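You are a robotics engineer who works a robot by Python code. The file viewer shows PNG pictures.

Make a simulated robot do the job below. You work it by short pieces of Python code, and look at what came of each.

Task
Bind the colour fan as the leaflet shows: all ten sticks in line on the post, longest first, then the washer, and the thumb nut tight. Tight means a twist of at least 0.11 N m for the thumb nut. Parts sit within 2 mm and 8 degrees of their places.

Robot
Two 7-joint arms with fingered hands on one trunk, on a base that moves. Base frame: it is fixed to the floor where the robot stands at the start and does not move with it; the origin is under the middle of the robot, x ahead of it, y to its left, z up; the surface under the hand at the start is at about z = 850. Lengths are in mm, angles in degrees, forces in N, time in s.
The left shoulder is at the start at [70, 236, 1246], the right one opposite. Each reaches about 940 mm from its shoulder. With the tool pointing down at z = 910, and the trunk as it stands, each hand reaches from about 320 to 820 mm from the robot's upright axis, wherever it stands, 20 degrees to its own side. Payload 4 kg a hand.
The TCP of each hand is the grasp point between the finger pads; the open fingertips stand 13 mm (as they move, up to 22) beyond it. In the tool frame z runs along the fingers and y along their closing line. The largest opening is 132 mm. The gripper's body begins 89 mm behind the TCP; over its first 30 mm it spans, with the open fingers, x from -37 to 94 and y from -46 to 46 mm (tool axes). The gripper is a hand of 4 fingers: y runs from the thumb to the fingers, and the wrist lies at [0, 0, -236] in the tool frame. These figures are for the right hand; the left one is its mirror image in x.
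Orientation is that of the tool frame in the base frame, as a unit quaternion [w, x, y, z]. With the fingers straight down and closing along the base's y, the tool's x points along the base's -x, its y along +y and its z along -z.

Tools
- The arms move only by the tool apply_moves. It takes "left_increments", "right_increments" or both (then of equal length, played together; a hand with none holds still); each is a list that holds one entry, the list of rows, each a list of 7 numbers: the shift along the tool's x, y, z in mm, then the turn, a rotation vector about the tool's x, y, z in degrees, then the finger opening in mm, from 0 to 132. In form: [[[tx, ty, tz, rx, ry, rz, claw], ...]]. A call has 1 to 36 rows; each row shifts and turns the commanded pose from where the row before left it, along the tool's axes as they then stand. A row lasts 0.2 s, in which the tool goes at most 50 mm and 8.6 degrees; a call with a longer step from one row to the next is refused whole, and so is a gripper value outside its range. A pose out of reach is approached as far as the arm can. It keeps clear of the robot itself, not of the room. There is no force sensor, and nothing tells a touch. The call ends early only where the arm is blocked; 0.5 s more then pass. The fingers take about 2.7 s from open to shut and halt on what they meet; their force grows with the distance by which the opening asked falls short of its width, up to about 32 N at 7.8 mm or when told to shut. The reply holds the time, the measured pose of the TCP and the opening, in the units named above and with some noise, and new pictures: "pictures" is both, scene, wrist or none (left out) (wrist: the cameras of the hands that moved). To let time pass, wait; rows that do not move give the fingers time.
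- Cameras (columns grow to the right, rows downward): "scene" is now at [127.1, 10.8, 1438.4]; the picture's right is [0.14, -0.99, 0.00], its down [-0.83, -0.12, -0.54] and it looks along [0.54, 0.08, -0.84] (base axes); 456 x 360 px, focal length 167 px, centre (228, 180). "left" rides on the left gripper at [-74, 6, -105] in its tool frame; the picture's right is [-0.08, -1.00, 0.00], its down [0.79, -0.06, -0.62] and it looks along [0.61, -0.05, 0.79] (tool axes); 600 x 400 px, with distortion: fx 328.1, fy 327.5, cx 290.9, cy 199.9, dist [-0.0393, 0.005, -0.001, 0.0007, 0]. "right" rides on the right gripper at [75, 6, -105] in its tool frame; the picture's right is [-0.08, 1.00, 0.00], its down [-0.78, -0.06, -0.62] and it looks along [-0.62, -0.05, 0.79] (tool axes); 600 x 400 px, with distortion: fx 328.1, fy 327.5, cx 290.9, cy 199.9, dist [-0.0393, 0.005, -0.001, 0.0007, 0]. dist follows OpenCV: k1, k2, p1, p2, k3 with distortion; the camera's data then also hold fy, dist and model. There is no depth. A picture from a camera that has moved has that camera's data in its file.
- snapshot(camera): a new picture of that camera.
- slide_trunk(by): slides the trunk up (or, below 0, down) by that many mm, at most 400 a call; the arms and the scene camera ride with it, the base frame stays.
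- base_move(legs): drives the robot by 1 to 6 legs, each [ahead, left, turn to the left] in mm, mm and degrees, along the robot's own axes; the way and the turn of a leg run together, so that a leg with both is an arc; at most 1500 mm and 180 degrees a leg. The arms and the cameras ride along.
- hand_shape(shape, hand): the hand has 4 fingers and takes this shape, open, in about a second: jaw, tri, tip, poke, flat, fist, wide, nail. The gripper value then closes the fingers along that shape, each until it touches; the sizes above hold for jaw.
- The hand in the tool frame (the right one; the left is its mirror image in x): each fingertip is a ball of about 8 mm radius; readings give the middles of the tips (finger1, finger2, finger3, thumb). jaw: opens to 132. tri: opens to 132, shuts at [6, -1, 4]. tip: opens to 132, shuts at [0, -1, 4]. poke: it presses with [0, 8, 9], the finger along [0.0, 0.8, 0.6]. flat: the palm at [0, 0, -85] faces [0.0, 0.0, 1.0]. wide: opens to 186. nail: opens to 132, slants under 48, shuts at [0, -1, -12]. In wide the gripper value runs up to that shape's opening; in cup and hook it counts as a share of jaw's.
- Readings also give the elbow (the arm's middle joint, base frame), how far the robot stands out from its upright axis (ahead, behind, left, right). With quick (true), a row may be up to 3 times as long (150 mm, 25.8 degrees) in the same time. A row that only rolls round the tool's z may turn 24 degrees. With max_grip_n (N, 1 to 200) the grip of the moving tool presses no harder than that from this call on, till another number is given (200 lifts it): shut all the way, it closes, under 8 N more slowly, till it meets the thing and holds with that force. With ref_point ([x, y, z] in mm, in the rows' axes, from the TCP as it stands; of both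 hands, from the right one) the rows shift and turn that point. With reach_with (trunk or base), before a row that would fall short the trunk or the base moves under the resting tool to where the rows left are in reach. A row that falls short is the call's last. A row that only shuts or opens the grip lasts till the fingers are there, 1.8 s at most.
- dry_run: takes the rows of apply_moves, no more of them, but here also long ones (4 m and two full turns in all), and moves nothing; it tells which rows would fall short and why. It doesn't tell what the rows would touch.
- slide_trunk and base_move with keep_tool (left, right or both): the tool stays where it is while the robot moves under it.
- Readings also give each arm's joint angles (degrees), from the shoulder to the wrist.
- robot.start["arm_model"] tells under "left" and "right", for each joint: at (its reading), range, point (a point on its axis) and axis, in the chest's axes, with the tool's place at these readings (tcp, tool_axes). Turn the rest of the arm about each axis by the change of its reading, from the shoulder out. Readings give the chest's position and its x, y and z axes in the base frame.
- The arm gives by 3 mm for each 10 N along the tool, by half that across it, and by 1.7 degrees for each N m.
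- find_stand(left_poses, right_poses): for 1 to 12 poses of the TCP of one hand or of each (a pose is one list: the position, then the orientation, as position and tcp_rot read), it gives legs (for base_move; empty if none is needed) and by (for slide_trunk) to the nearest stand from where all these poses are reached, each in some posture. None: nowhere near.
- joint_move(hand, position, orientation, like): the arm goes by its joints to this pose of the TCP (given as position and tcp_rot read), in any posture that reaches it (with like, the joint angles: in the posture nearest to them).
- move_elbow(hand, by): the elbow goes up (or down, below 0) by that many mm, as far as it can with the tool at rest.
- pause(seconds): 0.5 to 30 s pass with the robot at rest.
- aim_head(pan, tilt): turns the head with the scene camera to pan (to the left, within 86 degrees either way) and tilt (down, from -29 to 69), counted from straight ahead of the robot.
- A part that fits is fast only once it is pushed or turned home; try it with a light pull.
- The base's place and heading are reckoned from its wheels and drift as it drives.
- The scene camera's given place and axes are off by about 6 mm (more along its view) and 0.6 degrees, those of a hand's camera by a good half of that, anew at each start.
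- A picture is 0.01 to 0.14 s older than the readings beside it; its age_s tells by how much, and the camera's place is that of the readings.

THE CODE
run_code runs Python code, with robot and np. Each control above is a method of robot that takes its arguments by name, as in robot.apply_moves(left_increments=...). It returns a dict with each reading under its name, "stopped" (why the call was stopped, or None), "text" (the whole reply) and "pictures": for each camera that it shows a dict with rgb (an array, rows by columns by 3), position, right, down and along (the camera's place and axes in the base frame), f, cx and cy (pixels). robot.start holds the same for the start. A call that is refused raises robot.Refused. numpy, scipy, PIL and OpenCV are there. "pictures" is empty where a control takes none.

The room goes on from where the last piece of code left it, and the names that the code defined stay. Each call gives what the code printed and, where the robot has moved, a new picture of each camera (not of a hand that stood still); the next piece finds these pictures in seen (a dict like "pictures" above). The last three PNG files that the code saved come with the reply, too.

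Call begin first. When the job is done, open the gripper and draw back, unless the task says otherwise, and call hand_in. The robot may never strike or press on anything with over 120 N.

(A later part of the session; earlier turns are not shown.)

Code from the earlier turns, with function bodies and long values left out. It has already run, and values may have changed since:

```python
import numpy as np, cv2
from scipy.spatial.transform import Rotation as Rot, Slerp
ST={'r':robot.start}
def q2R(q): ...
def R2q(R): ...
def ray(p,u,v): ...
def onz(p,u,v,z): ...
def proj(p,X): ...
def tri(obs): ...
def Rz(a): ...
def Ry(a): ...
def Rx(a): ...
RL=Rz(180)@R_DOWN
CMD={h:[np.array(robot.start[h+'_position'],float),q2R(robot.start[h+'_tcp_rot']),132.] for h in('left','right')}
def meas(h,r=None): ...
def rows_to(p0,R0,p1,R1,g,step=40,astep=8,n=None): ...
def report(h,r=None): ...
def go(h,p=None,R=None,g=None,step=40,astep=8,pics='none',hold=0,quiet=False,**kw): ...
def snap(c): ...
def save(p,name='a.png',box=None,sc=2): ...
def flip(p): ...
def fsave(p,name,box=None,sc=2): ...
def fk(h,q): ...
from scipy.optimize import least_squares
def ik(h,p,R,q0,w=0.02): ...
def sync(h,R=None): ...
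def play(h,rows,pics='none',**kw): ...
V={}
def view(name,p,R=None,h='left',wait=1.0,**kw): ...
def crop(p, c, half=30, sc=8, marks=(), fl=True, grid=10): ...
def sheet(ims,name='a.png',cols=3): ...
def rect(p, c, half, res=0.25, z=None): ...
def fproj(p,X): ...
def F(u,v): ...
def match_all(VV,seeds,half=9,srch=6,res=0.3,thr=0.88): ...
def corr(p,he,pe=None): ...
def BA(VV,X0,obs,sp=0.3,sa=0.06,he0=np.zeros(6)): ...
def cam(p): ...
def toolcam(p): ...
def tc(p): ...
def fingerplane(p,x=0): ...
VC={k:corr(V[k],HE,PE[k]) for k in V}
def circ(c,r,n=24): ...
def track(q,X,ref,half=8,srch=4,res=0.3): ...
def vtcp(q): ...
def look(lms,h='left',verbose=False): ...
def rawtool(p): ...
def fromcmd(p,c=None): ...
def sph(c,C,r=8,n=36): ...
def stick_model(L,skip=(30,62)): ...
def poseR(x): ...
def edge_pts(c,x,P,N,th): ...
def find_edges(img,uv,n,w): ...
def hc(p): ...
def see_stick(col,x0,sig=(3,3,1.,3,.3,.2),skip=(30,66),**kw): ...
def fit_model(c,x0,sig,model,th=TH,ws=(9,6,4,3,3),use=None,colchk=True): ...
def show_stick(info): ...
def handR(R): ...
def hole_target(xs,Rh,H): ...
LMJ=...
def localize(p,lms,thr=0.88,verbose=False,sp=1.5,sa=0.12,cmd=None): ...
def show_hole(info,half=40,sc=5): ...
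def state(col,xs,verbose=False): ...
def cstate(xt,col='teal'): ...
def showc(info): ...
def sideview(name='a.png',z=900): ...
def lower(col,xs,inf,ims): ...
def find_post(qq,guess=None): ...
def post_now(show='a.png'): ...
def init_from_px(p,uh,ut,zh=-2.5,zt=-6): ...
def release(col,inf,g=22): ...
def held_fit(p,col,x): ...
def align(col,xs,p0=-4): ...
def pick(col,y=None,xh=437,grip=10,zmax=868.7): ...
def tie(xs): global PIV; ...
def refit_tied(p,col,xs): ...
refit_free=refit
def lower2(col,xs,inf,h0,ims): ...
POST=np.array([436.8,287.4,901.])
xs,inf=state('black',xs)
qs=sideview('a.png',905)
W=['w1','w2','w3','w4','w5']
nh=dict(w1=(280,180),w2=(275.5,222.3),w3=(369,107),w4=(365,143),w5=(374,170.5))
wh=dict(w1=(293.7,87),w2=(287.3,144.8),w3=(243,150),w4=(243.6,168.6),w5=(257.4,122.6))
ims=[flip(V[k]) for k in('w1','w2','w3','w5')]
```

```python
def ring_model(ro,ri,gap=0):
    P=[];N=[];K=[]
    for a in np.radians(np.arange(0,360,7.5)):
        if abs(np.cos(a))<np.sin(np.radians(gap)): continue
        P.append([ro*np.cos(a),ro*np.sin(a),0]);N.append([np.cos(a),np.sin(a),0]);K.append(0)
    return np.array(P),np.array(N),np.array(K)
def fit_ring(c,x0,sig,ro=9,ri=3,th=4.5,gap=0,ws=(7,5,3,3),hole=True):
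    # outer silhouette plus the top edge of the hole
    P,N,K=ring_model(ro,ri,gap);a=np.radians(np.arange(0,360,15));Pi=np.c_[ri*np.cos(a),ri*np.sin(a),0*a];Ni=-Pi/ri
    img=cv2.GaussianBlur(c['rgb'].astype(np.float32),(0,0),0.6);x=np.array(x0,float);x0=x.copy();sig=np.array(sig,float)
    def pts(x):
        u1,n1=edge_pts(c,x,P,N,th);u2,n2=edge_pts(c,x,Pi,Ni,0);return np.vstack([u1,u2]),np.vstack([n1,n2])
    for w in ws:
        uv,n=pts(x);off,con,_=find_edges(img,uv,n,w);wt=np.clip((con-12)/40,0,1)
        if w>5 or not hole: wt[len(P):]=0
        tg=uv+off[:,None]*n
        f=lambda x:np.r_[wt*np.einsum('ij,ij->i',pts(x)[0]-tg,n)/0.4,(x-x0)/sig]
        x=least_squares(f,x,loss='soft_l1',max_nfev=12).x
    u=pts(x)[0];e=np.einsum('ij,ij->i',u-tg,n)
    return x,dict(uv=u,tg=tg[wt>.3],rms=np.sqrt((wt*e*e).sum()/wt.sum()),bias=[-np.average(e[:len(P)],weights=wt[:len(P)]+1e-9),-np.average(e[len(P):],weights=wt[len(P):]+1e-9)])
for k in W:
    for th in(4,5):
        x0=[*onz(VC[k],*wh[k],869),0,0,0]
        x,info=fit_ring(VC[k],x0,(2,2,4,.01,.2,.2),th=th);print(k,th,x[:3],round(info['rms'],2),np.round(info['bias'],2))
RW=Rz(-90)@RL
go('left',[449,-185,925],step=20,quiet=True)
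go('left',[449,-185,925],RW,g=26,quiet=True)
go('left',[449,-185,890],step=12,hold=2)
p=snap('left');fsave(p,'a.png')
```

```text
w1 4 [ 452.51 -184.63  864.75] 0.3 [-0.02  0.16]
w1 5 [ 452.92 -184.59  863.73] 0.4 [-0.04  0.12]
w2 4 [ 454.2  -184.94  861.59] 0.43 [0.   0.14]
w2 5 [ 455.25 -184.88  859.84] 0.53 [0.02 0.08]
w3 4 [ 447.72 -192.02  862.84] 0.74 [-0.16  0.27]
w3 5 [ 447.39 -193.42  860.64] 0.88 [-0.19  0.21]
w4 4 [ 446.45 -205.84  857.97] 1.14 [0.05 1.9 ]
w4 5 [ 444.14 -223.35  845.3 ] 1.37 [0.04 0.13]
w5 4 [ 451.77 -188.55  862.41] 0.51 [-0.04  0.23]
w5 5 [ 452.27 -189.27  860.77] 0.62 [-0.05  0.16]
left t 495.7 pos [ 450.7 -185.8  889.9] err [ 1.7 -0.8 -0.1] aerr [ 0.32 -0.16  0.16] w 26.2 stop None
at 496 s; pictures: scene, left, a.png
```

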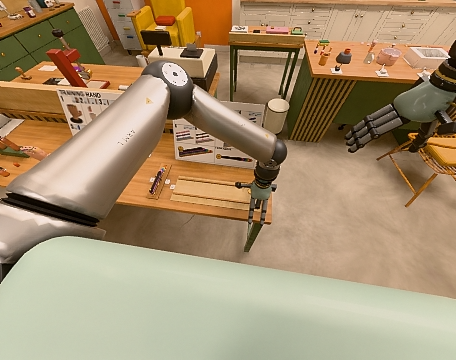

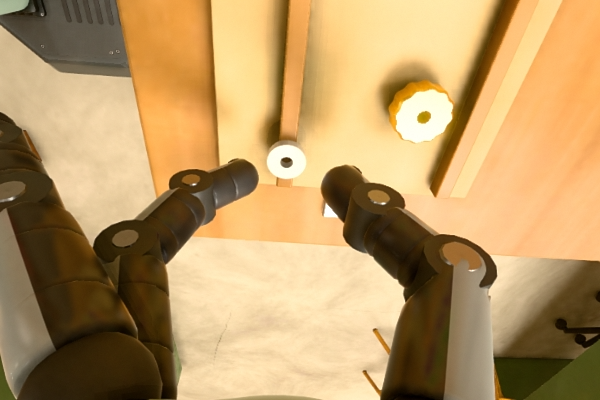

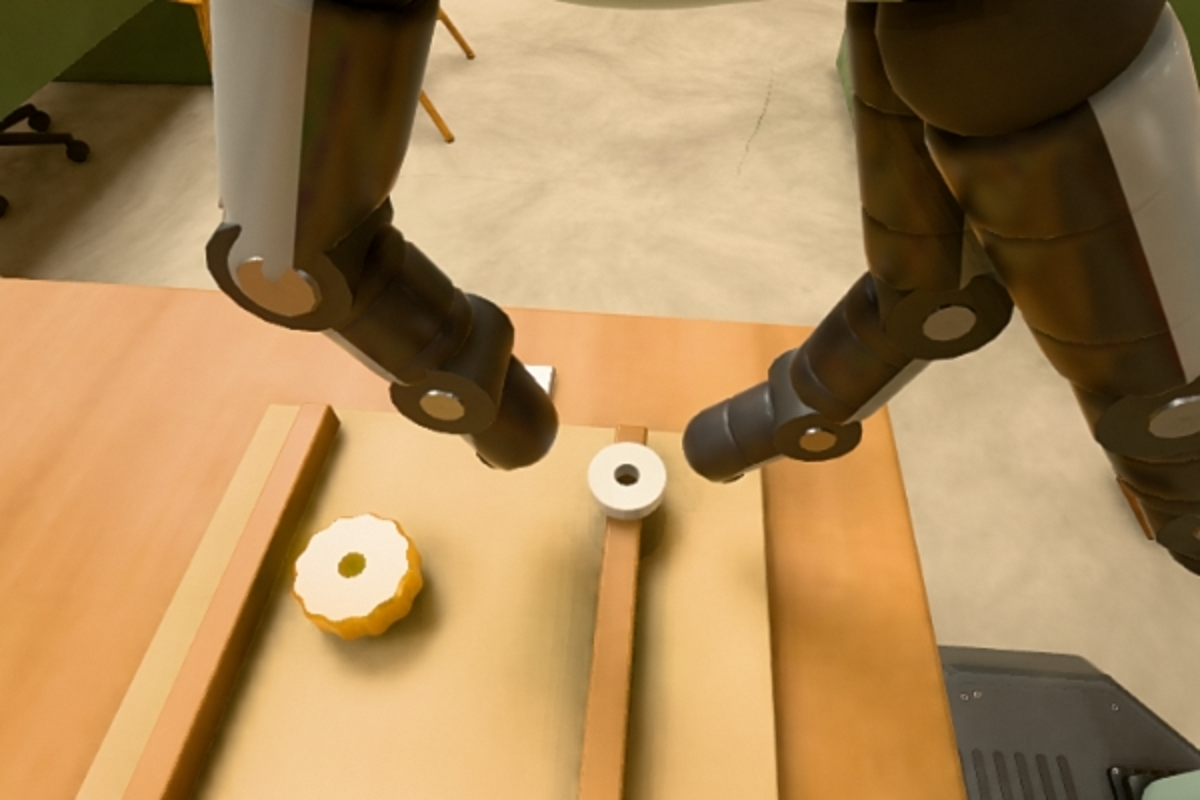

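```python
for k in('w1','w2','w3','w5'):
    res=[]
    for ro in(8.25,8.5,8.75):
        for th in(4,5):
            x0=[*onz(VC[k],*wh[k],868),0,0,0]
            x,info=fit_ring(VC[k],x0,(2,2,.05,.01,.2,.2),ro=ro,th=th,ws=(4,3));res.append((round(info['rms'],2),ro,th,np.round(info['bias'],2).tolist()))
    print(k,sorted(res)[:3])
```

```text
w1 [(np.float64(0.36), 8.75, 4, [0.06, 0.32]), (np.float64(0.46), 8.75, 5, [-0.11, 0.33]), (np.float64(0.59), 8.5, 5, [0.45, 0.33])]
w2 [(np.float64(0.49), 8.75, 4, [-0.26, 0.41]), (np.float64(0.54), 8.75, 5, [-0.27, 0.42]), (np.float64(0.55), 8.5, 4, [0.11, 0.42])]
w3 [(np.float64(0.81), 8.5, 4, [0.1, 0.49]), (np.float64(0.81), 8.75, 4, [-0.32, 0.47]), (np.float64(0.94), 8.25, 4, [0.5, 0.5])]
w5 [(np.float64(0.61), 8.5, 4, [0.21, 0.48]), (np.float64(0.61), 8.75, 4, [-0.26, 0.47]), (np.float64(0.7), 8.5, 5, [-0.0, 0.48])]
at 496 s; pictures: none, as the robot has not moved
```

```python
ims=[]
for k in W:
    res=[]
    for ro in(8.4,8.6,8.8,9):
        x0=[*onz(VC[k],*wh[k],868),0,0,0]
        x,info=fit_ring(VC[k],x0,(2,2,.05,.01,.2,.2),ro=ro,th=0,ws=(2.5,2.5));res.append((round(float(info['rms']),2),ro,np.round(info['bias'],2).tolist(),x[:3].round(2).tolist(),info))
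    res.sort(key=lambda r:r[0]);print(k,res[0][:4]);x=np.array(res[0][3])
    ims.append(crop(VC[k],wh[k],28,7,[res[0][4]['uv'],(fproj(VC[k],circ(x-[0,0,4],res[0][1],36)),(255,0,0)),(fproj(VC[k],circ(x-[0,0,5],res[0][1],36)),(0,0,255))]))
sheet(ims,'a.png',3)
```

```text
w1 (0.31, 9, [0.04, 0.32], [451.2, -184.75, 868.0])
w2 (0.28, 9, [-0.06, 0.41], [450.39, -185.15, 867.99])
w3 (0.37, 9, [0.25, 0.46], [448.54, -188.58, 868.01])
w4 (0.36, 9, [0.16, 0.56], [448.6, -188.82, 868.01])
w5 (0.3, 9, [-0.06, 0.47], [450.12, -186.15, 867.99])
at 496 s; pictures: a.png
```

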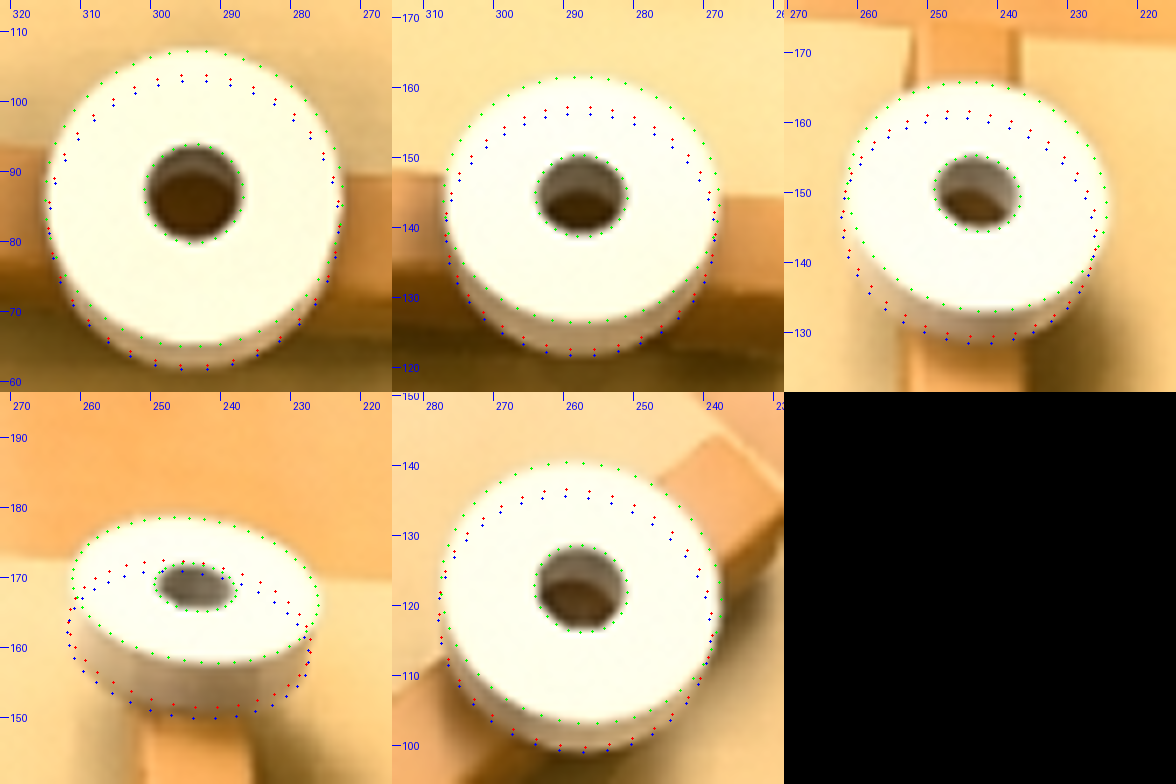

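```python
def see_ring(x0,sig=(3,3,.7,.01,.3,.3),gap=0,ro=9,ri=2.8,ws=(6,3,2.5,2.5)):
    p=snap('left');x,info=fit_ring(hc(p),x0,sig,ro=ro,ri=ri,th=0,gap=gap,ws=ws);info['p']=p;print('  ring',x,'rms %.2f'%info['rms'],np.round(info['bias'],2));return x,info
def showr(info,half=45,sc=5): return crop(info['p'],(290,175),(half+15,half),sc,[info['uv']])
def hand_move(d,**kw): return go('left',CMD['left'][0]+handR(CMD['left'][1])@np.array(d,float),**kw)
PX=np.array([2.6,1.2])
x=np.array([*onz(hc(p),286,162,-21.7),0,0,0]);x,i0=see_ring(x)
d=np.array([*(x[:2]-PX),-10]);hand_move(d,step=5,hold=2);x[:3]-=d
x,i1=see_ring(x)
d=np.array([*((x[:2]-PX)*0.8),x[2]+3.2]);hand_move(d,step=3,hold=2);x[:3]-=d
x,i2=see_ring(x,gap=15)
sheet([showr(i,40,4) for i in(i0,i1,i2)],'a.png',3);print(CMD['left'][0],ST['r']['left_fingertips'])
```

```text
ring [  3.07  -0.24 -21.76  -0.    -0.09  -0.03] rms 0.10 [-0.   -0.02]
left t 496.8 pos [ 449.3 -185.5  880. ] err [ 1.74 -0.03 -0.  ] aerr [ 0.32 -0.    0.16] w 26.2 stop None
  ring [  2.87   1.26 -11.84  -0.    -0.19  -0.09] rms 0.10 [-0.01 -0.05]
left t 497.9 pos [ 447.4 -186.5  870.1] err [-0.21 -0.81 -1.26] aerr [ 0.32 -0.    0.16] w 26.2 stop None
  ring [ 2.37  2.22 -2.47 -0.   -0.35 -0.15] rms 0.10 [ 0.02 -0.04]
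[ 447.61 -185.69  871.36] [[-23.5, 102.1, -11.4], [-0.9, 20.9, 5.0], [23.0, 101.5, -11.3], [0.4, -23.5, 1.9]]
at 498 s; pictures: scene, left, a.png
```

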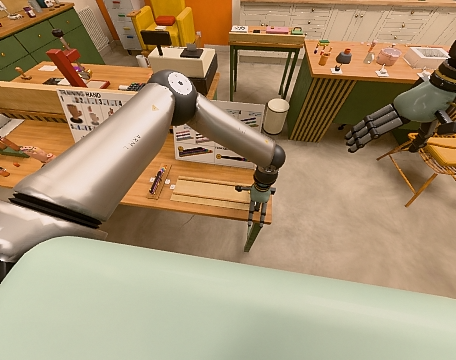

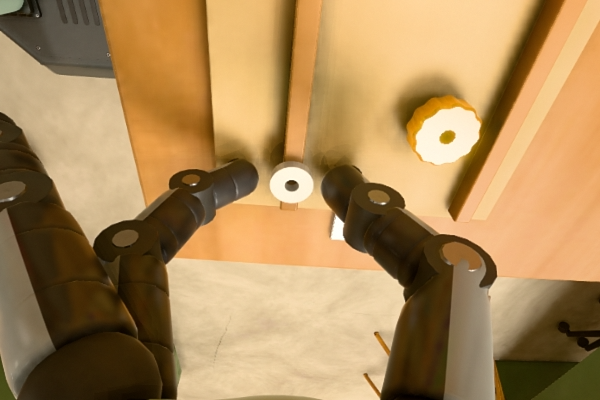

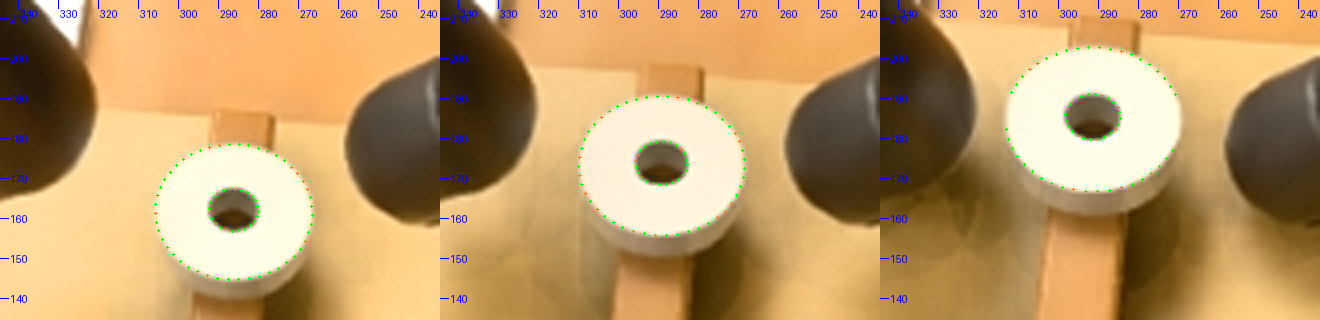

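```python
hand_move([0,0.6,0.4],hold=2,quiet=True);x,i0=see_ring(x,gap=15)
play('left',[[0,0,0,0,0,0,0]]*4,max_grip_n=9);report('left')
x1,i1=see_ring(x,sig=(3,3,1.5,.01,5,5),gap=30)
play('left',[[0,0,-2,0,0,0,0],[0,0,-3,0,0,0,0],[0,0,-3,0,0,0,0],[0,0,0,0,0,0,0],[0,0,0,0,0,0,0]]);report('left')
x2,i2=see_ring(x1,sig=(3,3,1.5,.01,5,5),gap=30)
sheet([showr(i,40,4) for i in(i0,i1,i2)],'a.png',3);print(ST['r']['left_fingertips'])
```

```text
ring [ 2.37  1.24 -2.63 -0.   -0.39 -0.21] rms 0.10 [-0.02 -0.07]
left t 500.3 pos [ 448.1 -186.4  870. ] err [-0.11 -0.71 -1.76] aerr [ 0.32 -0.16  0.16] w 13.8 stop None
  ring [-0.    1.85 -1.97 -0.    0.4   1.92] rms 0.21 [-0.04 -0.12]
left t 501.5 pos [ 447.4 -186.2  880.3] err [-0.81 -0.51  0.54] aerr [ 0.32 -0.16  0.16] w 13.9 stop None
  ring [-0.08  1.9  -1.75 -0.    1.07  2.09] rms 0.20 [-0.05 -0.12]
[[-23.0, 88.4, -1.2], [0.2, 12.8, 5.0], [22.9, 86.0, 0.0], [0.0, -17.8, 3.2]]
at 502 s; pictures: scene, left, a.png
```

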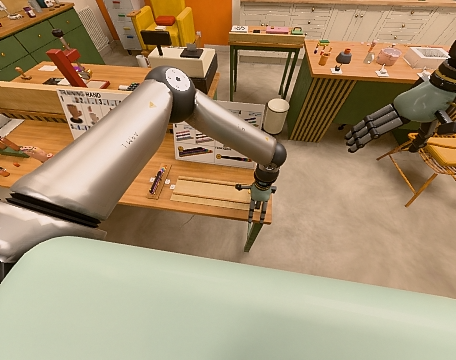

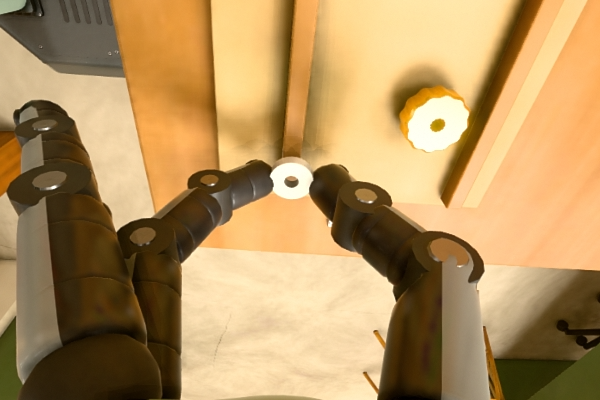

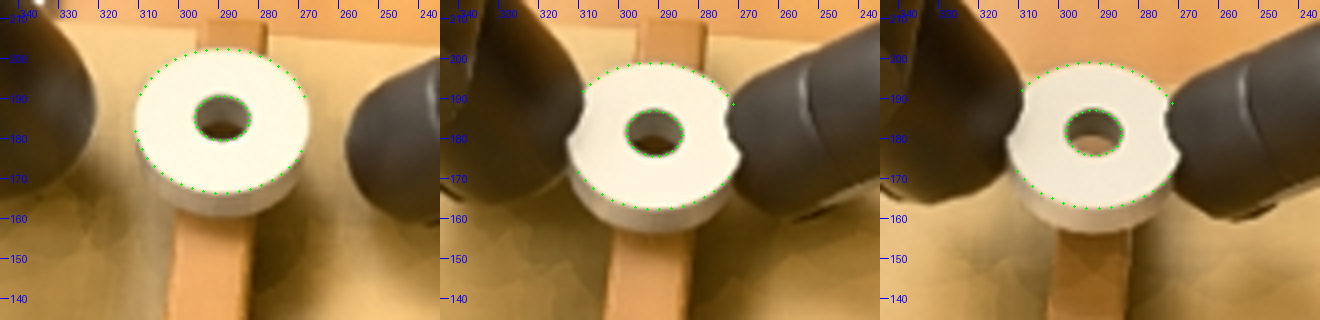

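```python
go('left',CMD['left'][0]*[1,1,0]+[0,0,935],step=12,quiet=True)
go('left',[440,-100,940],Rz(-45)@RL,step=20,astep=6,quiet=True)
go('left',[450,100,935],RL,step=30,astep=6,quiet=True)
xw,i0=see_ring(x2,sig=(3,3,1.5,.01,5,5),gap=30)
go('left',[455,286,930],RL,step=30,quiet=True)
go('left',[455,286,915],RL,step=8,hold=2)
xw,i1=see_ring(xw,sig=(3,3,1.5,.01,5,5),gap=30)
qq=localize(i1['p'],LMJ,cmd=CMD['left'][:2],verbose=True);xp,ip=find_post(qq,POST);print('post',xp,ip['rms'],ip['bias'])
sheet([crop(qq,(295,150),(60,75),6,[i1['uv'],(ip['uv'],(255,0,0))])],'a.png',1)
```

```text
ring [-0.01  1.84 -1.84 -0.    2.11  2.57] rms 0.30 [-0.07 -0.22]
left t 510.5 pos [453.8 285.3 915.9] err [-1.2 -0.7  0.9] aerr [0.23 0.11 0.  ] w 14.7 stop None
  ring [ 0.05  0.97 -1.72 -0.    0.85  4.79] rms 0.22 [-0.06 -0.16]
  lm [3, 5, 6, 11] pe [-0.55 -0.61  0.53 -0.01 -0.02 -0.09] res [0.2 0.2 0.  0.1]
post [437.18 287.4  900.2 ] 0.3176654535155624 [0.21, 0, 0, 0]
at 511 s; pictures: scene, left, a.png
```

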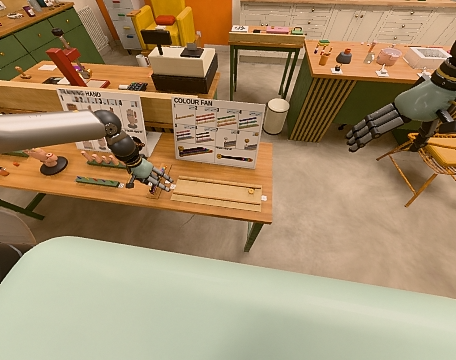

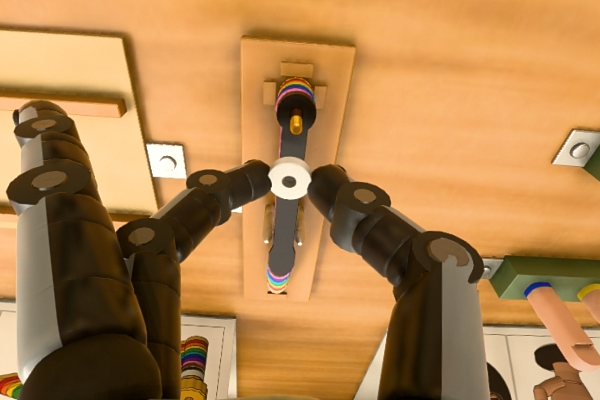

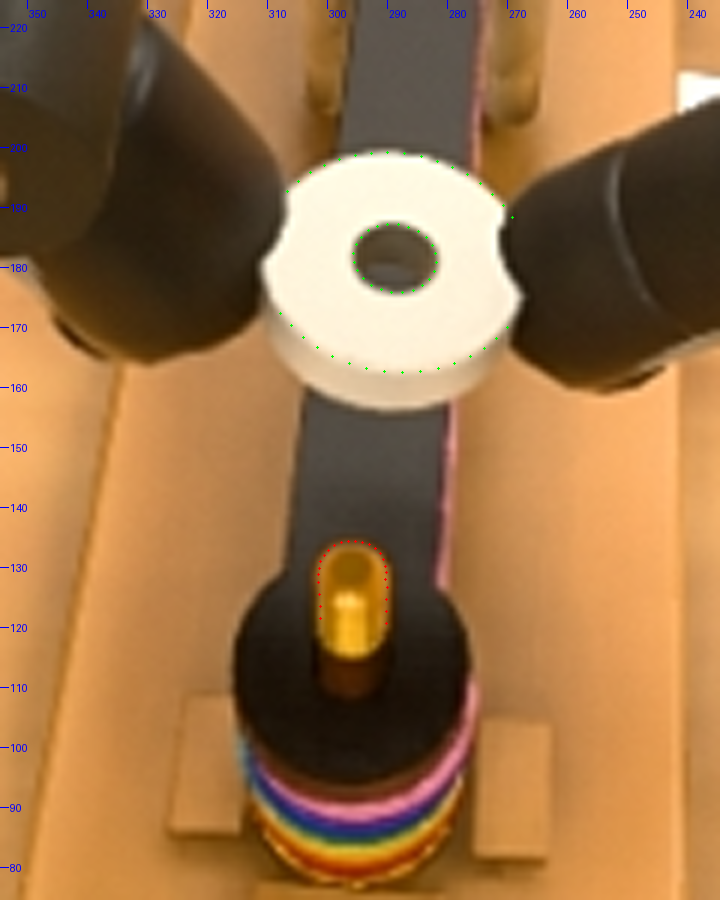

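```python
VC['ref2']=qq;POSTW=np.array([xp[0]-0.15,xp[1],901.])
cands=[(243,37,858.5,4),(354,47,858.5,4),(282,63,860.3,2.5),(310,65,860.3,2.5),(263,104,860.3,2.5),(327,86,860.3,2.5),(264,82,860.3,2.5),(326,109,860.3,2.5),(186,145,853,5),(186,178,853,4),(122,102,863.4,4),(127,35,857,4),(578,150,853,8),(235,319,851,6)]
LMW=[(onz(qq,u,v,z),'ref2',h) for u,v,z,h in cands]
sheet([crop(qq,(300,110),(200,100),3,[np.array([[u,v]]) for u,v,z,h in cands],grid=0)],'b.png',1)
def wstate(xw,ro=9,ri=2.8,th=5,sig=(3,3,1.5,.01,5,5),gap=30):
    p=snap('left');q=localize(p,LMW,cmd=CMD['left'][:2],sa=0.2)
    x,info=fit_ring(hc(p),xw,sig,ro=ro,ri=ri,th=0,gap=gap,ws=(6,3,2.5,2.5))
    t,R=vtcp(q);Rh=handR(R);Rw=Rh@poseR(x);T=t+Rh@x[:3];B=T-th*Rw[:,2]
    print('  in hand',x,'| bottom-post',B-POSTW,'ypr',Rot.from_matrix(Rw).as_euler('ZYX',degrees=True),'tcp',t,'lm',len(q['used']),'rms %.2f'%info['rms'])
    info.update(p=p,q=q,B=B,T=T,t=t,Rh=Rh,Rw=Rw);return x,info
def showw(info,sc=5): return crop(info['q'],(290,168),(35,42),sc,[(fproj(info['q'],circ(POSTW,1.6,12)),(255,0,0))])
Rl=Rx(-3.5)@Ry(-1)
tgt=POSTW+[0,0.6,5+5]-Rl@xw[:3]
go('left',tgt+[0,0,3],Rl@RL,step=6,hold=1,quiet=True);go('left',tgt,step=3,hold=2,quiet=True)
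xw,wi=wstate(xw);ims=[showw(wi)]
for it in range(5):
    e=POSTW+[0,0,1.8]-wi['B']
    if np.linalg.norm(e[:2])<0.35 and abs(e[2])<0.8: break
    assert np.abs(e).max()<6 and len(wi['q']['used'])>=5
    go('left',CMD['left'][0]+e*[0.8,0.8,0.9],step=3,hold=2,quiet=True);xw,wi=wstate(xw)
ims.append(showw(wi));sheet(ims,'a.png',2)
```

```text
in hand [ 0.08  1.01 -1.82 -0.    0.76  4.6 ] | bottom-post [-0.79 -0.02  4.64] ypr [0.55 0.3  1.24] tcp [436.19 286.38 912.52] lm 10 rms 0.21
  in hand [ 0.02  1.24 -1.96 -0.    0.42  5.08] | bottom-post [-0.9   0.65  1.99] ypr [ 0.58 -0.07  1.73] tcp [436.1  286.77 910.01] lm 10 rms 0.25
  in hand [ -1.26   1.43  -1.59  -0.   -12.08   1.78] | bottom-post [-0.91  0.53  2.64] ypr [  1.33 -12.58  -1.67] tcp [436.29 286.72 910.2 ] lm 10 rms 1.28
  in hand [ -2.04   1.46  -1.1   -0.   -17.03   1.15] | bottom-post [-0.08 -0.03  2.25] ypr [  1.66 -17.5   -2.36] tcp [437.48 286.16 909.22] lm 11 rms 1.03
at 515 s; pictures: scene, left, b.png, a.png
```

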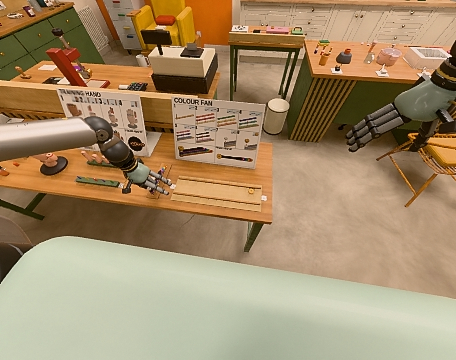

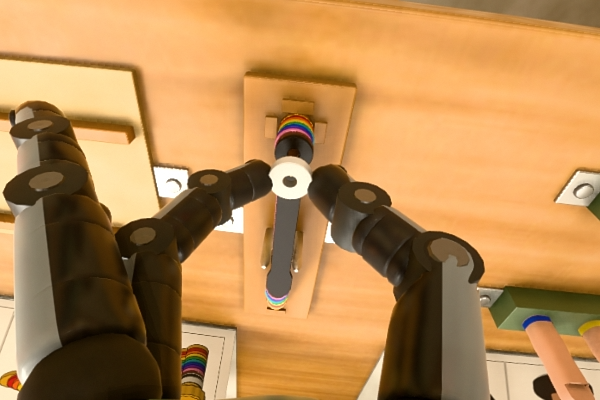

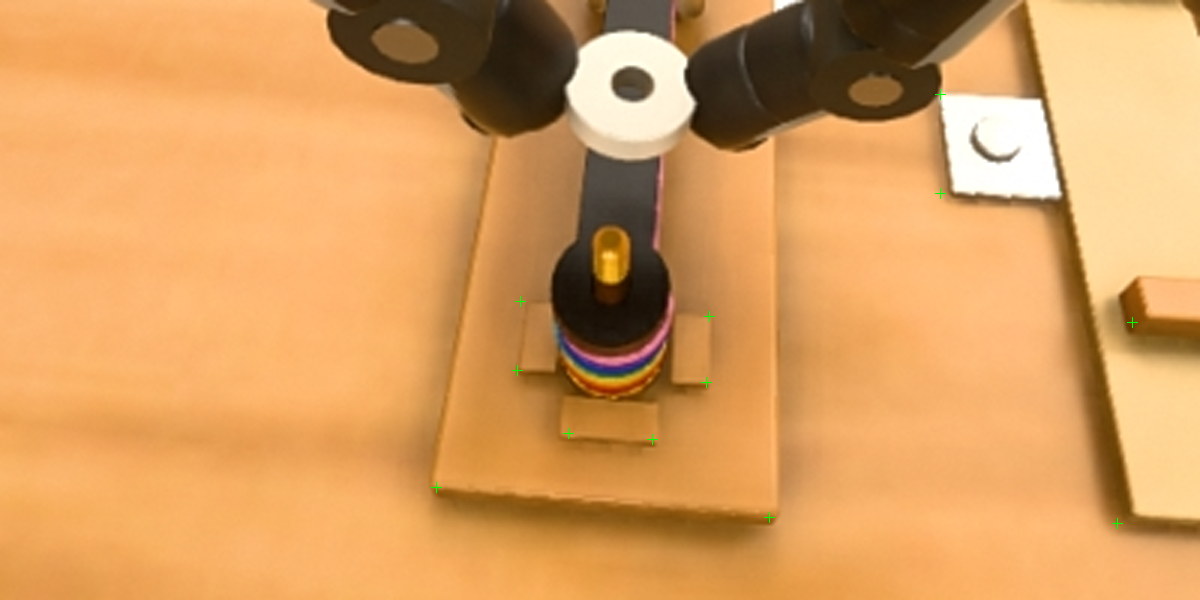

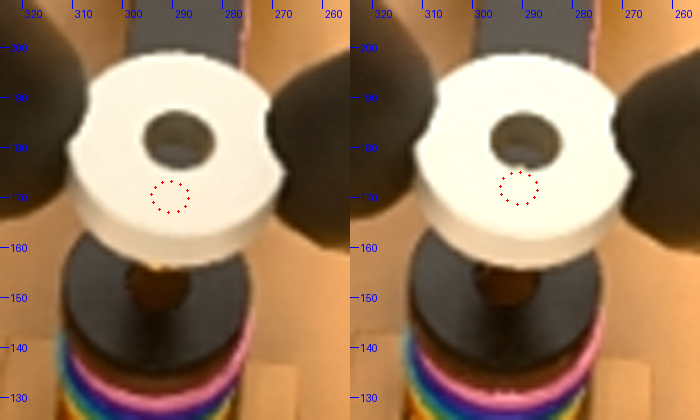

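```python
XW0=np.array([0.05,1.15,-1.9,0,0.6,4.8])
def wstate(xw,ro=9,ri=2.8,th=5,sig=(1,1,1.,.01,3,3),gap=30):
    p=snap('left');q=localize(p,LMW,cmd=CMD['left'][:2],sa=0.2)
    x,info=fit_ring(hc(p),xw,sig,ro=ro,ri=ri,th=0,gap=gap,ws=(2.5,2.5,2))
    t,R=vtcp(q);Rh=handR(R);Rw=Rh@poseR(x);T=t+Rh@x[:3];B=T-th*Rw[:,2]
    print('  in hand',x,'| bottom-post',B-POSTW,'ypr',Rot.from_matrix(Rw).as_euler('ZYX',degrees=True),'tcp',t,'lm',len(q['used']),'rms %.2f'%info['rms'])
    info.update(p=p,q=q,B=B,T=T,t=t,Rh=Rh,Rw=Rw);return x,info
xw,wi=wstate(XW0);ims=[]
for it in range(4):
    e=POSTW+[0,0,1.3]-wi['B']
    if np.linalg.norm(e[:2])<0.35 and abs(e[2])<0.8: break
    go('left',CMD['left'][0]+e*[0.7,0.7,0.7],step=3,hold=2,quiet=True);xw,wi=wstate(XW0)
ims.append(showw(wi))
for dz in(-2.5,-2):
    e=POSTW-wi['B'];go('left',CMD['left'][0]+[*np.clip(e[:2]*0.6,-.5,.5),dz],step=1.3,hold=2,quiet=True);xw,wi=wstate(xw);ims.append(showw(wi))
    if np.abs(xw-XW0)[:3].max()>0.8 or np.abs(xw-XW0)[3:].max()>5: print('touch');break
sheet(ims,'a.png',3)
```

```text
in hand [ 0.03  1.24 -1.94  0.    0.76  5.16] | bottom-post [0.47 0.06 1.22] ypr [0.59 0.26 1.8 ] tcp [437.49 286.18 909.23] lm 11 rms 0.24
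  in hand [-0.01  1.24 -1.89 -0.    0.56  5.18] | bottom-post [ 0.32 -0.    1.3 ] ypr [0.6  0.01 1.84] tcp [437.36 286.11 909.26] lm 11 rms 0.23
  in hand [ 0.04  1.25 -1.97  0.    0.64  4.99] | bottom-post [ 0.55  0.94 -1.12] ypr [0.6  0.14 1.3 ] tcp [437.55 287.1  906.93] lm 9 rms 0.23
  in hand [ 0.05  1.41 -1.9  -0.   -0.11  5.1 ] | bottom-post [ 0.19 -0.47 -3.02] ypr [ 0.55 -0.64  1.3 ] tcp [437.11 285.54 904.96] lm 9 rms 0.26
at 517 s; pictures: scene, left, a.png
```

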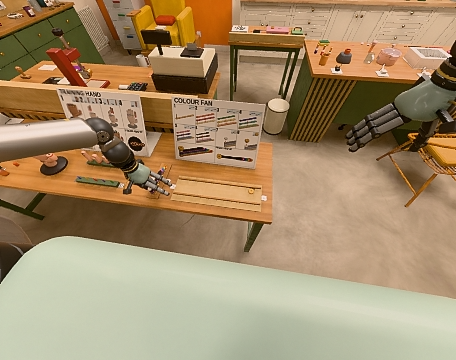

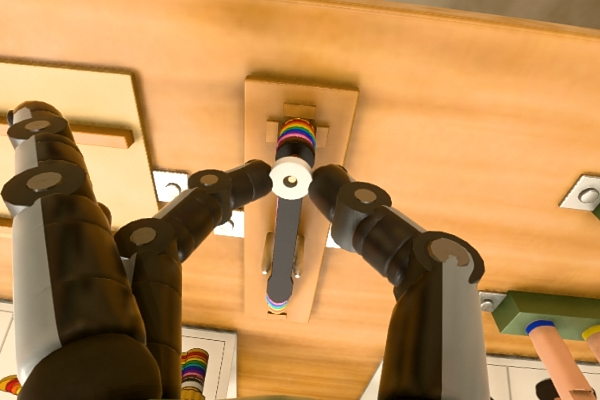

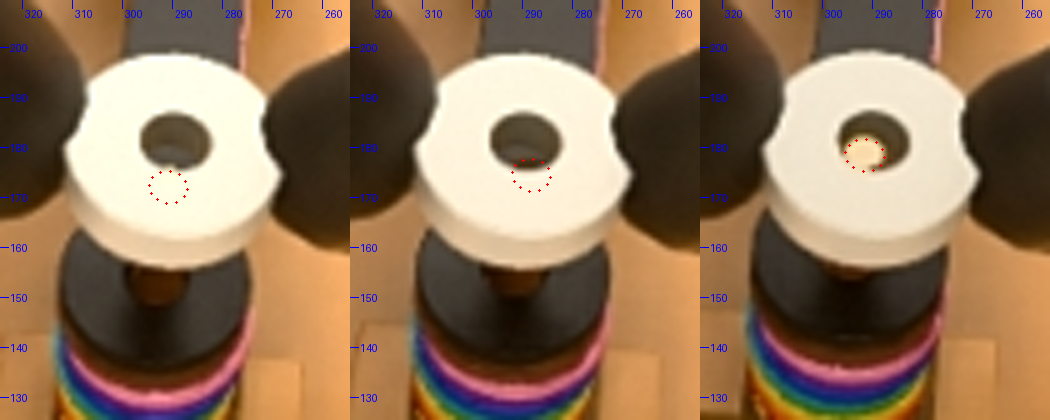

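```python
ims=[]
for k in range(6):
    if wi['B'][2]-POSTW[2]<-11.3: break
    e=POSTW-wi['B'];z0=wi['B'][2];go('left',CMD['left'][0]+[*np.clip(e[:2]*0.6,-.5,.5),-2],step=1.3,hold=2,quiet=True);xw,wi=wstate(xw);ims.append(showw(wi,4))
    if np.abs(xw-XW0)[:3].max()>1.0 or np.abs(xw-XW0)[3:].max()>6 or wi['t'][2]-CMD['left'][0][2]>2.2: print('touch',CMD['left'][0]);break
sheet(ims,'a.png',3)
```

```text
in hand [-0.09  1.39 -1.83 -0.    0.44  4.89] | bottom-post [-0.06  0.03 -5.24] ypr [ 0.57 -0.05  1.19] tcp [437.05 286.06 902.67] lm 9 rms 0.25
  in hand [-0.09  1.37 -1.84  0.    0.79  4.84] | bottom-post [-0.11  0.49 -7.32] ypr [0.46 0.35 0.92] tcp [437.04 286.57 900.6 ] lm 10 rms 0.31
  in hand [-0.15  1.42 -1.81  0.    0.96  4.55] | bottom-post [-0.14  0.04 -9.38] ypr [0.45 0.45 0.62] tcp [437.08 286.09 898.52] lm 9 rms 0.46
  in hand [-0.19  1.91 -1.61 -0.   -0.04  3.34] | bottom-post [  0.28  -0.25 -11.01] ypr [ 0.52 -0.35 -0.5 ] tcp [437.48 285.4  896.73] lm 8 rms 0.41
  in hand [-0.21  1.89 -1.67  0.    0.71  3.48] | bottom-post [  0.01   0.3  -12.92] ypr [ 0.5   0.32 -0.44] tcp [437.29 285.97 894.87] lm 9 rms 0.39
at 522 s; pictures: scene, left, a.png
```

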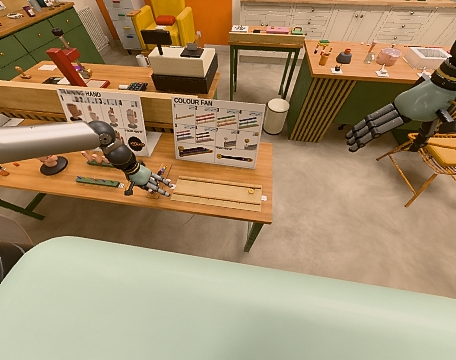

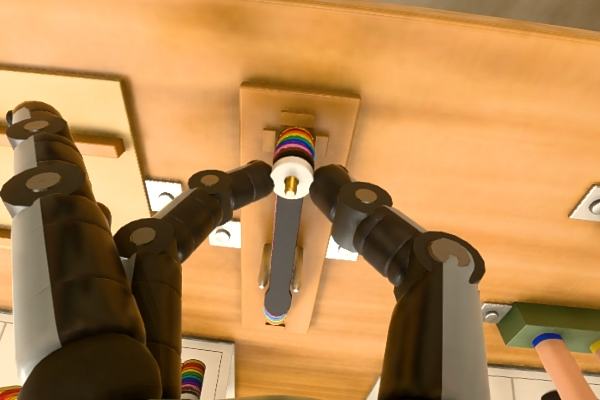

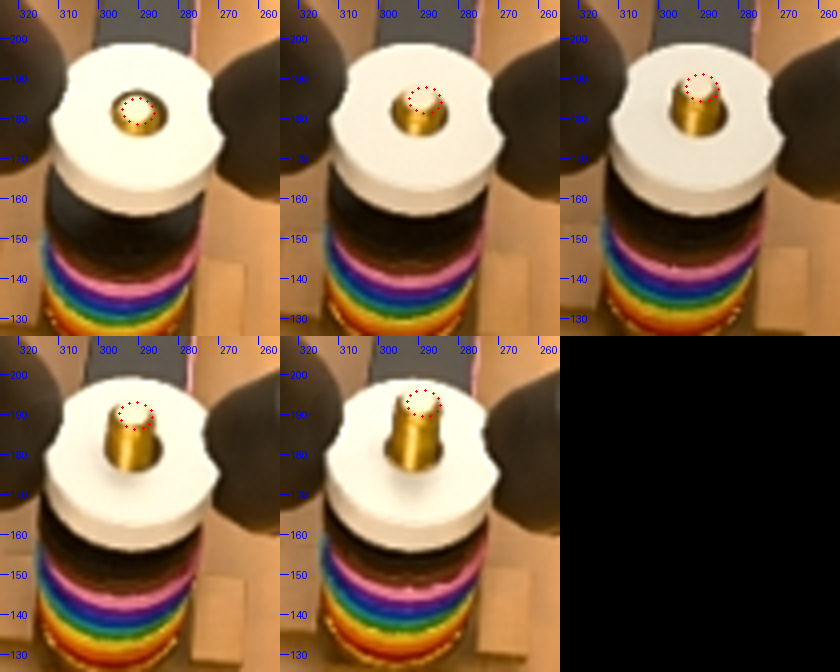

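```python
go('left',g=30,hold=2,quiet=True)
go('left',CMD['left'][0]+[0,0,30],step=10,quiet=True)
go('left',[462,287,925],RL,g=70,hold=2,quiet=True)
p=snap('left');qa=localize(p,LMW+LMJ,cmd=CMD['left'][:2],verbose=True);xp,ip=find_post(qa,POSTW);print('post',xp,ip['rms'])
go('left',[570,290,925],Ry(12)@RL,hold=2)
p=snap('left');qb=cam(p)
sheet([crop(qa,(292,180),(60,130),4,grid=0),crop(qb,(292,130),(60,130),4,grid=0)],'a.png',2)
```

```text
lm [0, 1, 2, 4, 5, 6, 7, 8, 10, 11, 12, 13, 17, 19, 20, 23, 25] pe [-1.32  0.33  0.73  0.08 -0.03 -0.16] res [0.1 0.4 0.3 0.1 0.3 0.2 0.5 0.1 0.4 0.4 0.3 0.1 0.4 0.4 0.  0.5 0.2]
post [436.93 287.36 900.2 ] 0.35922869684202186
left t 527.1 pos [566.7 290.6 924.2] err [-3.3  0.6 -0.8] aerr [0.13 0.17 0.1 ] w 69.4 stop None
at 527 s; pictures: scene, left, a.png
```

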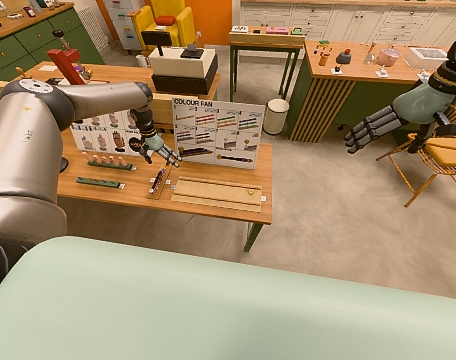

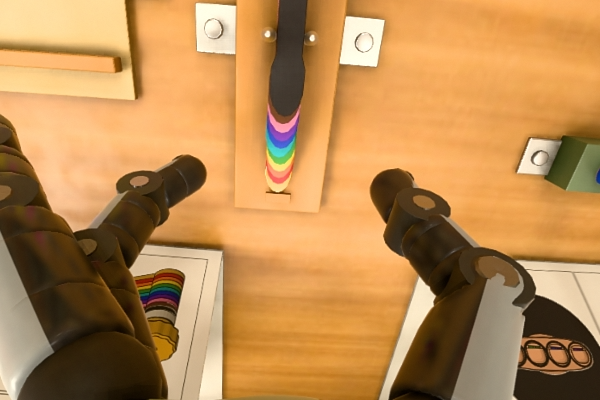

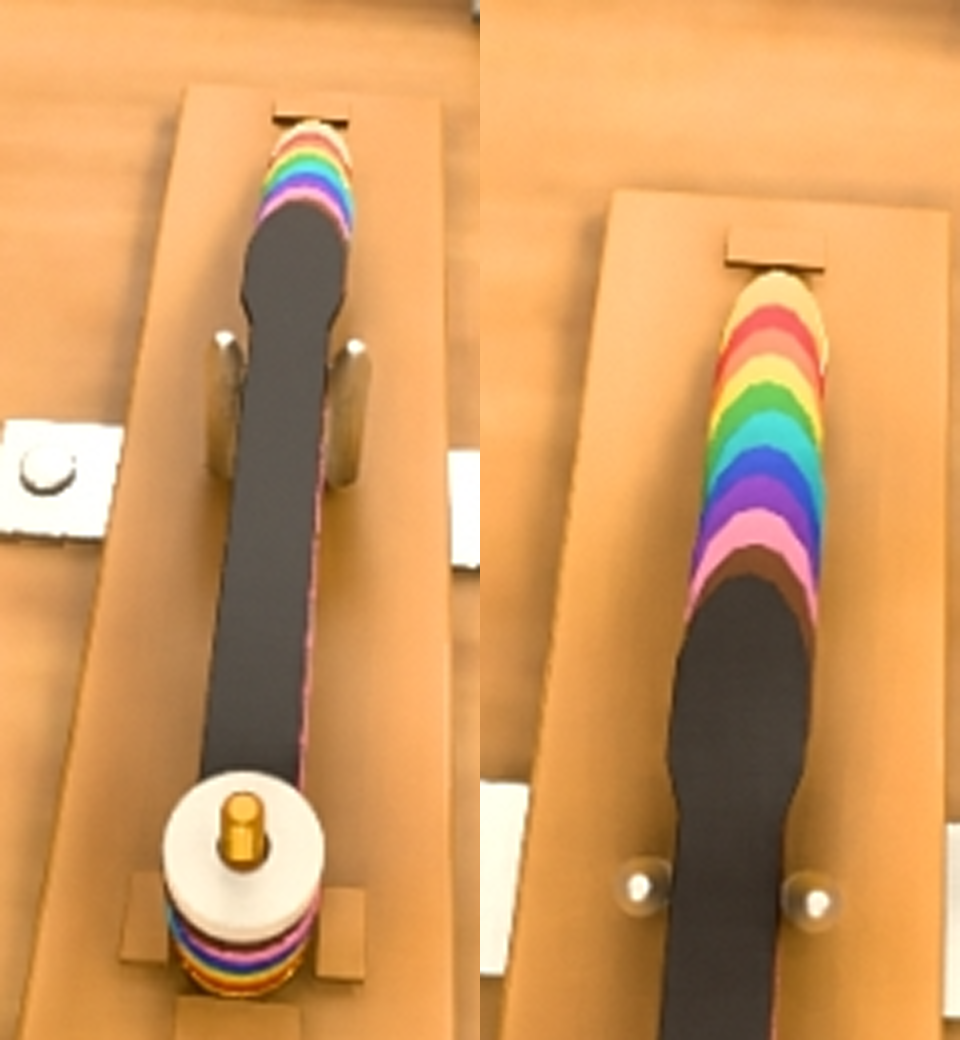

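```python
go('left',[500,270,945],RL,quiet=True)
go('left',[500,-160,940],RL,g=60,quiet=True)
view('n1',[502,-160,900],RL,step=15)
view('n2',[530,-160,900],RL,step=15)
view('n3',[478,-160,895],Ry(-20)@RL,step=15)
go('left',[502,-160,905],RL,quiet=True)
N=['n1','n2','n3']
for k in N: VC[k]=cam(V[k])
sheet([crop(VC[k],fproj(VC[k],[505,-161,864])[0],40,6) for k in N],'a.png',3)
```

```text
left t 533.4 pos [ 503.3 -158.5  900.1] err [1.3 1.5 0.1] aerr [-0.   -0.    0.34] w 60.5 stop None
left t 535.2 pos [ 530.8 -159.4  899.8] err [ 0.8  0.6 -0.2] aerr [-0.   -0.    0.34] w 60.5 stop None
left t 537.5 pos [ 477.1 -160.5  894.8] err [-0.9 -0.5 -0.2] aerr [0.15 0.19 0.49] w 60.5 stop None
at 538 s; pictures: scene, left, a.png
```

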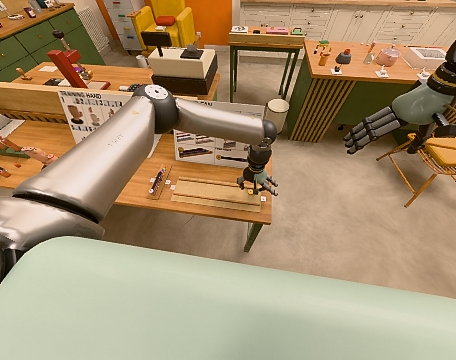

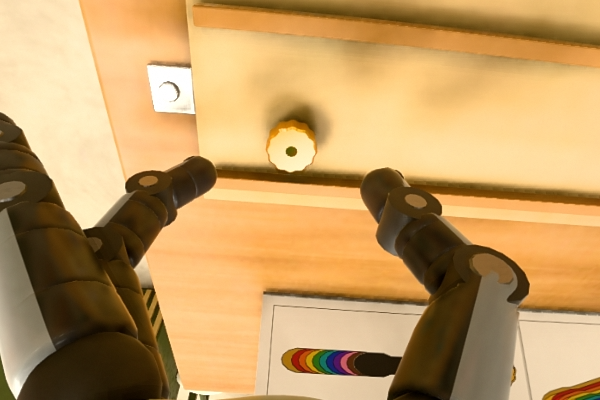

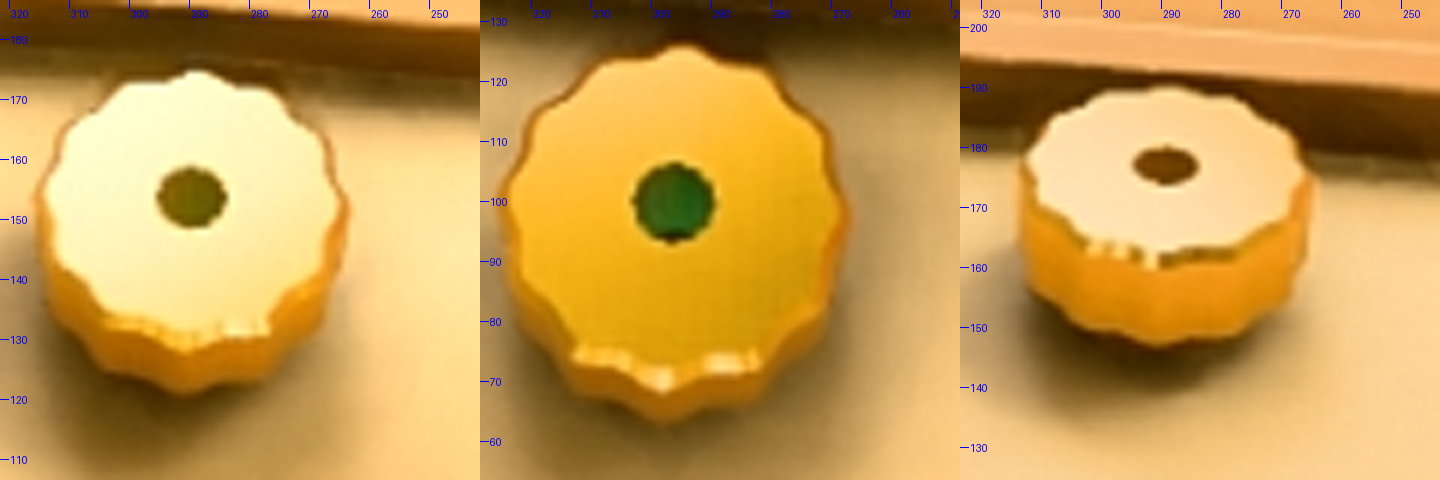

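```python
nh=dict(n1=(289.6,153.6),n2=(297.5,99.8),n3=(289.3,176.9))
NT,res=tri([(VC[k],*uv) for k,uv in nh.items()]);print(NT,res)
def lobes(c,r0,amp,ph,n=96):
    a=np.linspace(0,2*np.pi,n,endpoint=False);r=r0+amp*np.cos(12*(a-np.radians(ph)));return np.array(c)+np.c_[r*np.cos(a),r*np.sin(a),0*a]
ims=[]
for k in N:
    c=onz(VC[k],*nh[k],NT[2])
    ims.append(crop(VC[k],fproj(VC[k],c-[0,0,4])[0],38,7,[fproj(VC[k],circ(c,2.7,16)),(fproj(VC[k],lobes(c-[0,0,1],12.4,.55,-2)),(255,0,0)),(fproj(VC[k],lobes(c-[0,0,10],12.4,.55,-2)),(0,0,255))]))
sheet(ims,'a.png',3)
```

```text
[ 504.3  -157.68  871.89] [array([-1. ,  0.5]), array([-0.3, -0.5]), array([ 1.1, -0.1])]
at 538 s; pictures: a.png
```

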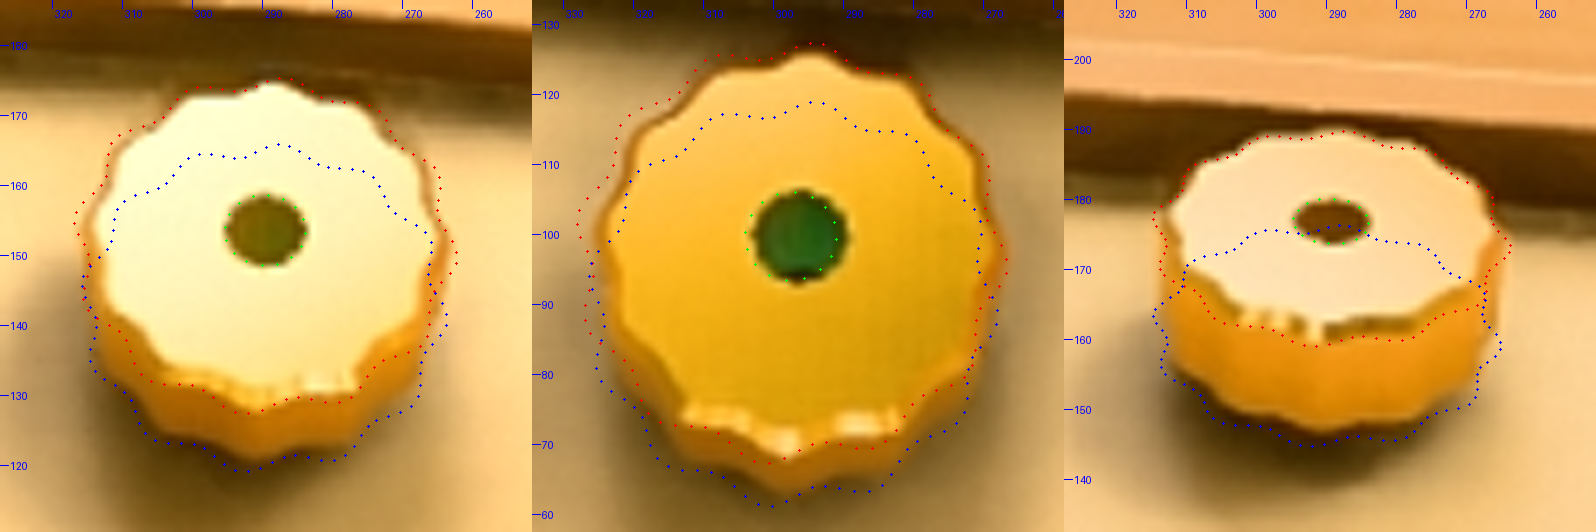

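```python
go('left',[455,-160,915],RL,quiet=True)
view('n4',[450,-160,892],Ry(-36)@RL,step=15);VC['n4']=cam(V['n4'])
c=np.array([504.3,-157.7,871.9])
sheet([crop(VC['n4'],fproj(VC['n4'],c-[0,0,6])[0],(40,28),12)],'a.png',1)
go('left',[480,-160,915],RL,quiet=True)
sheet([crop(V['j3'],F(336,60),(40,45),8,grid=0),crop(p1_ if 'p1_' in globals() else V['k0'],F(254,62),(40,45),8,grid=0)],'b.png',2)
```

```text
left t 541.7 pos [ 450.7 -158.8  891.5] err [ 0.7  1.2 -0.5] aerr [-0.11  0.11  0.33] w 60.5 stop None
at 543 s; pictures: scene, left, a.png, b.png
```

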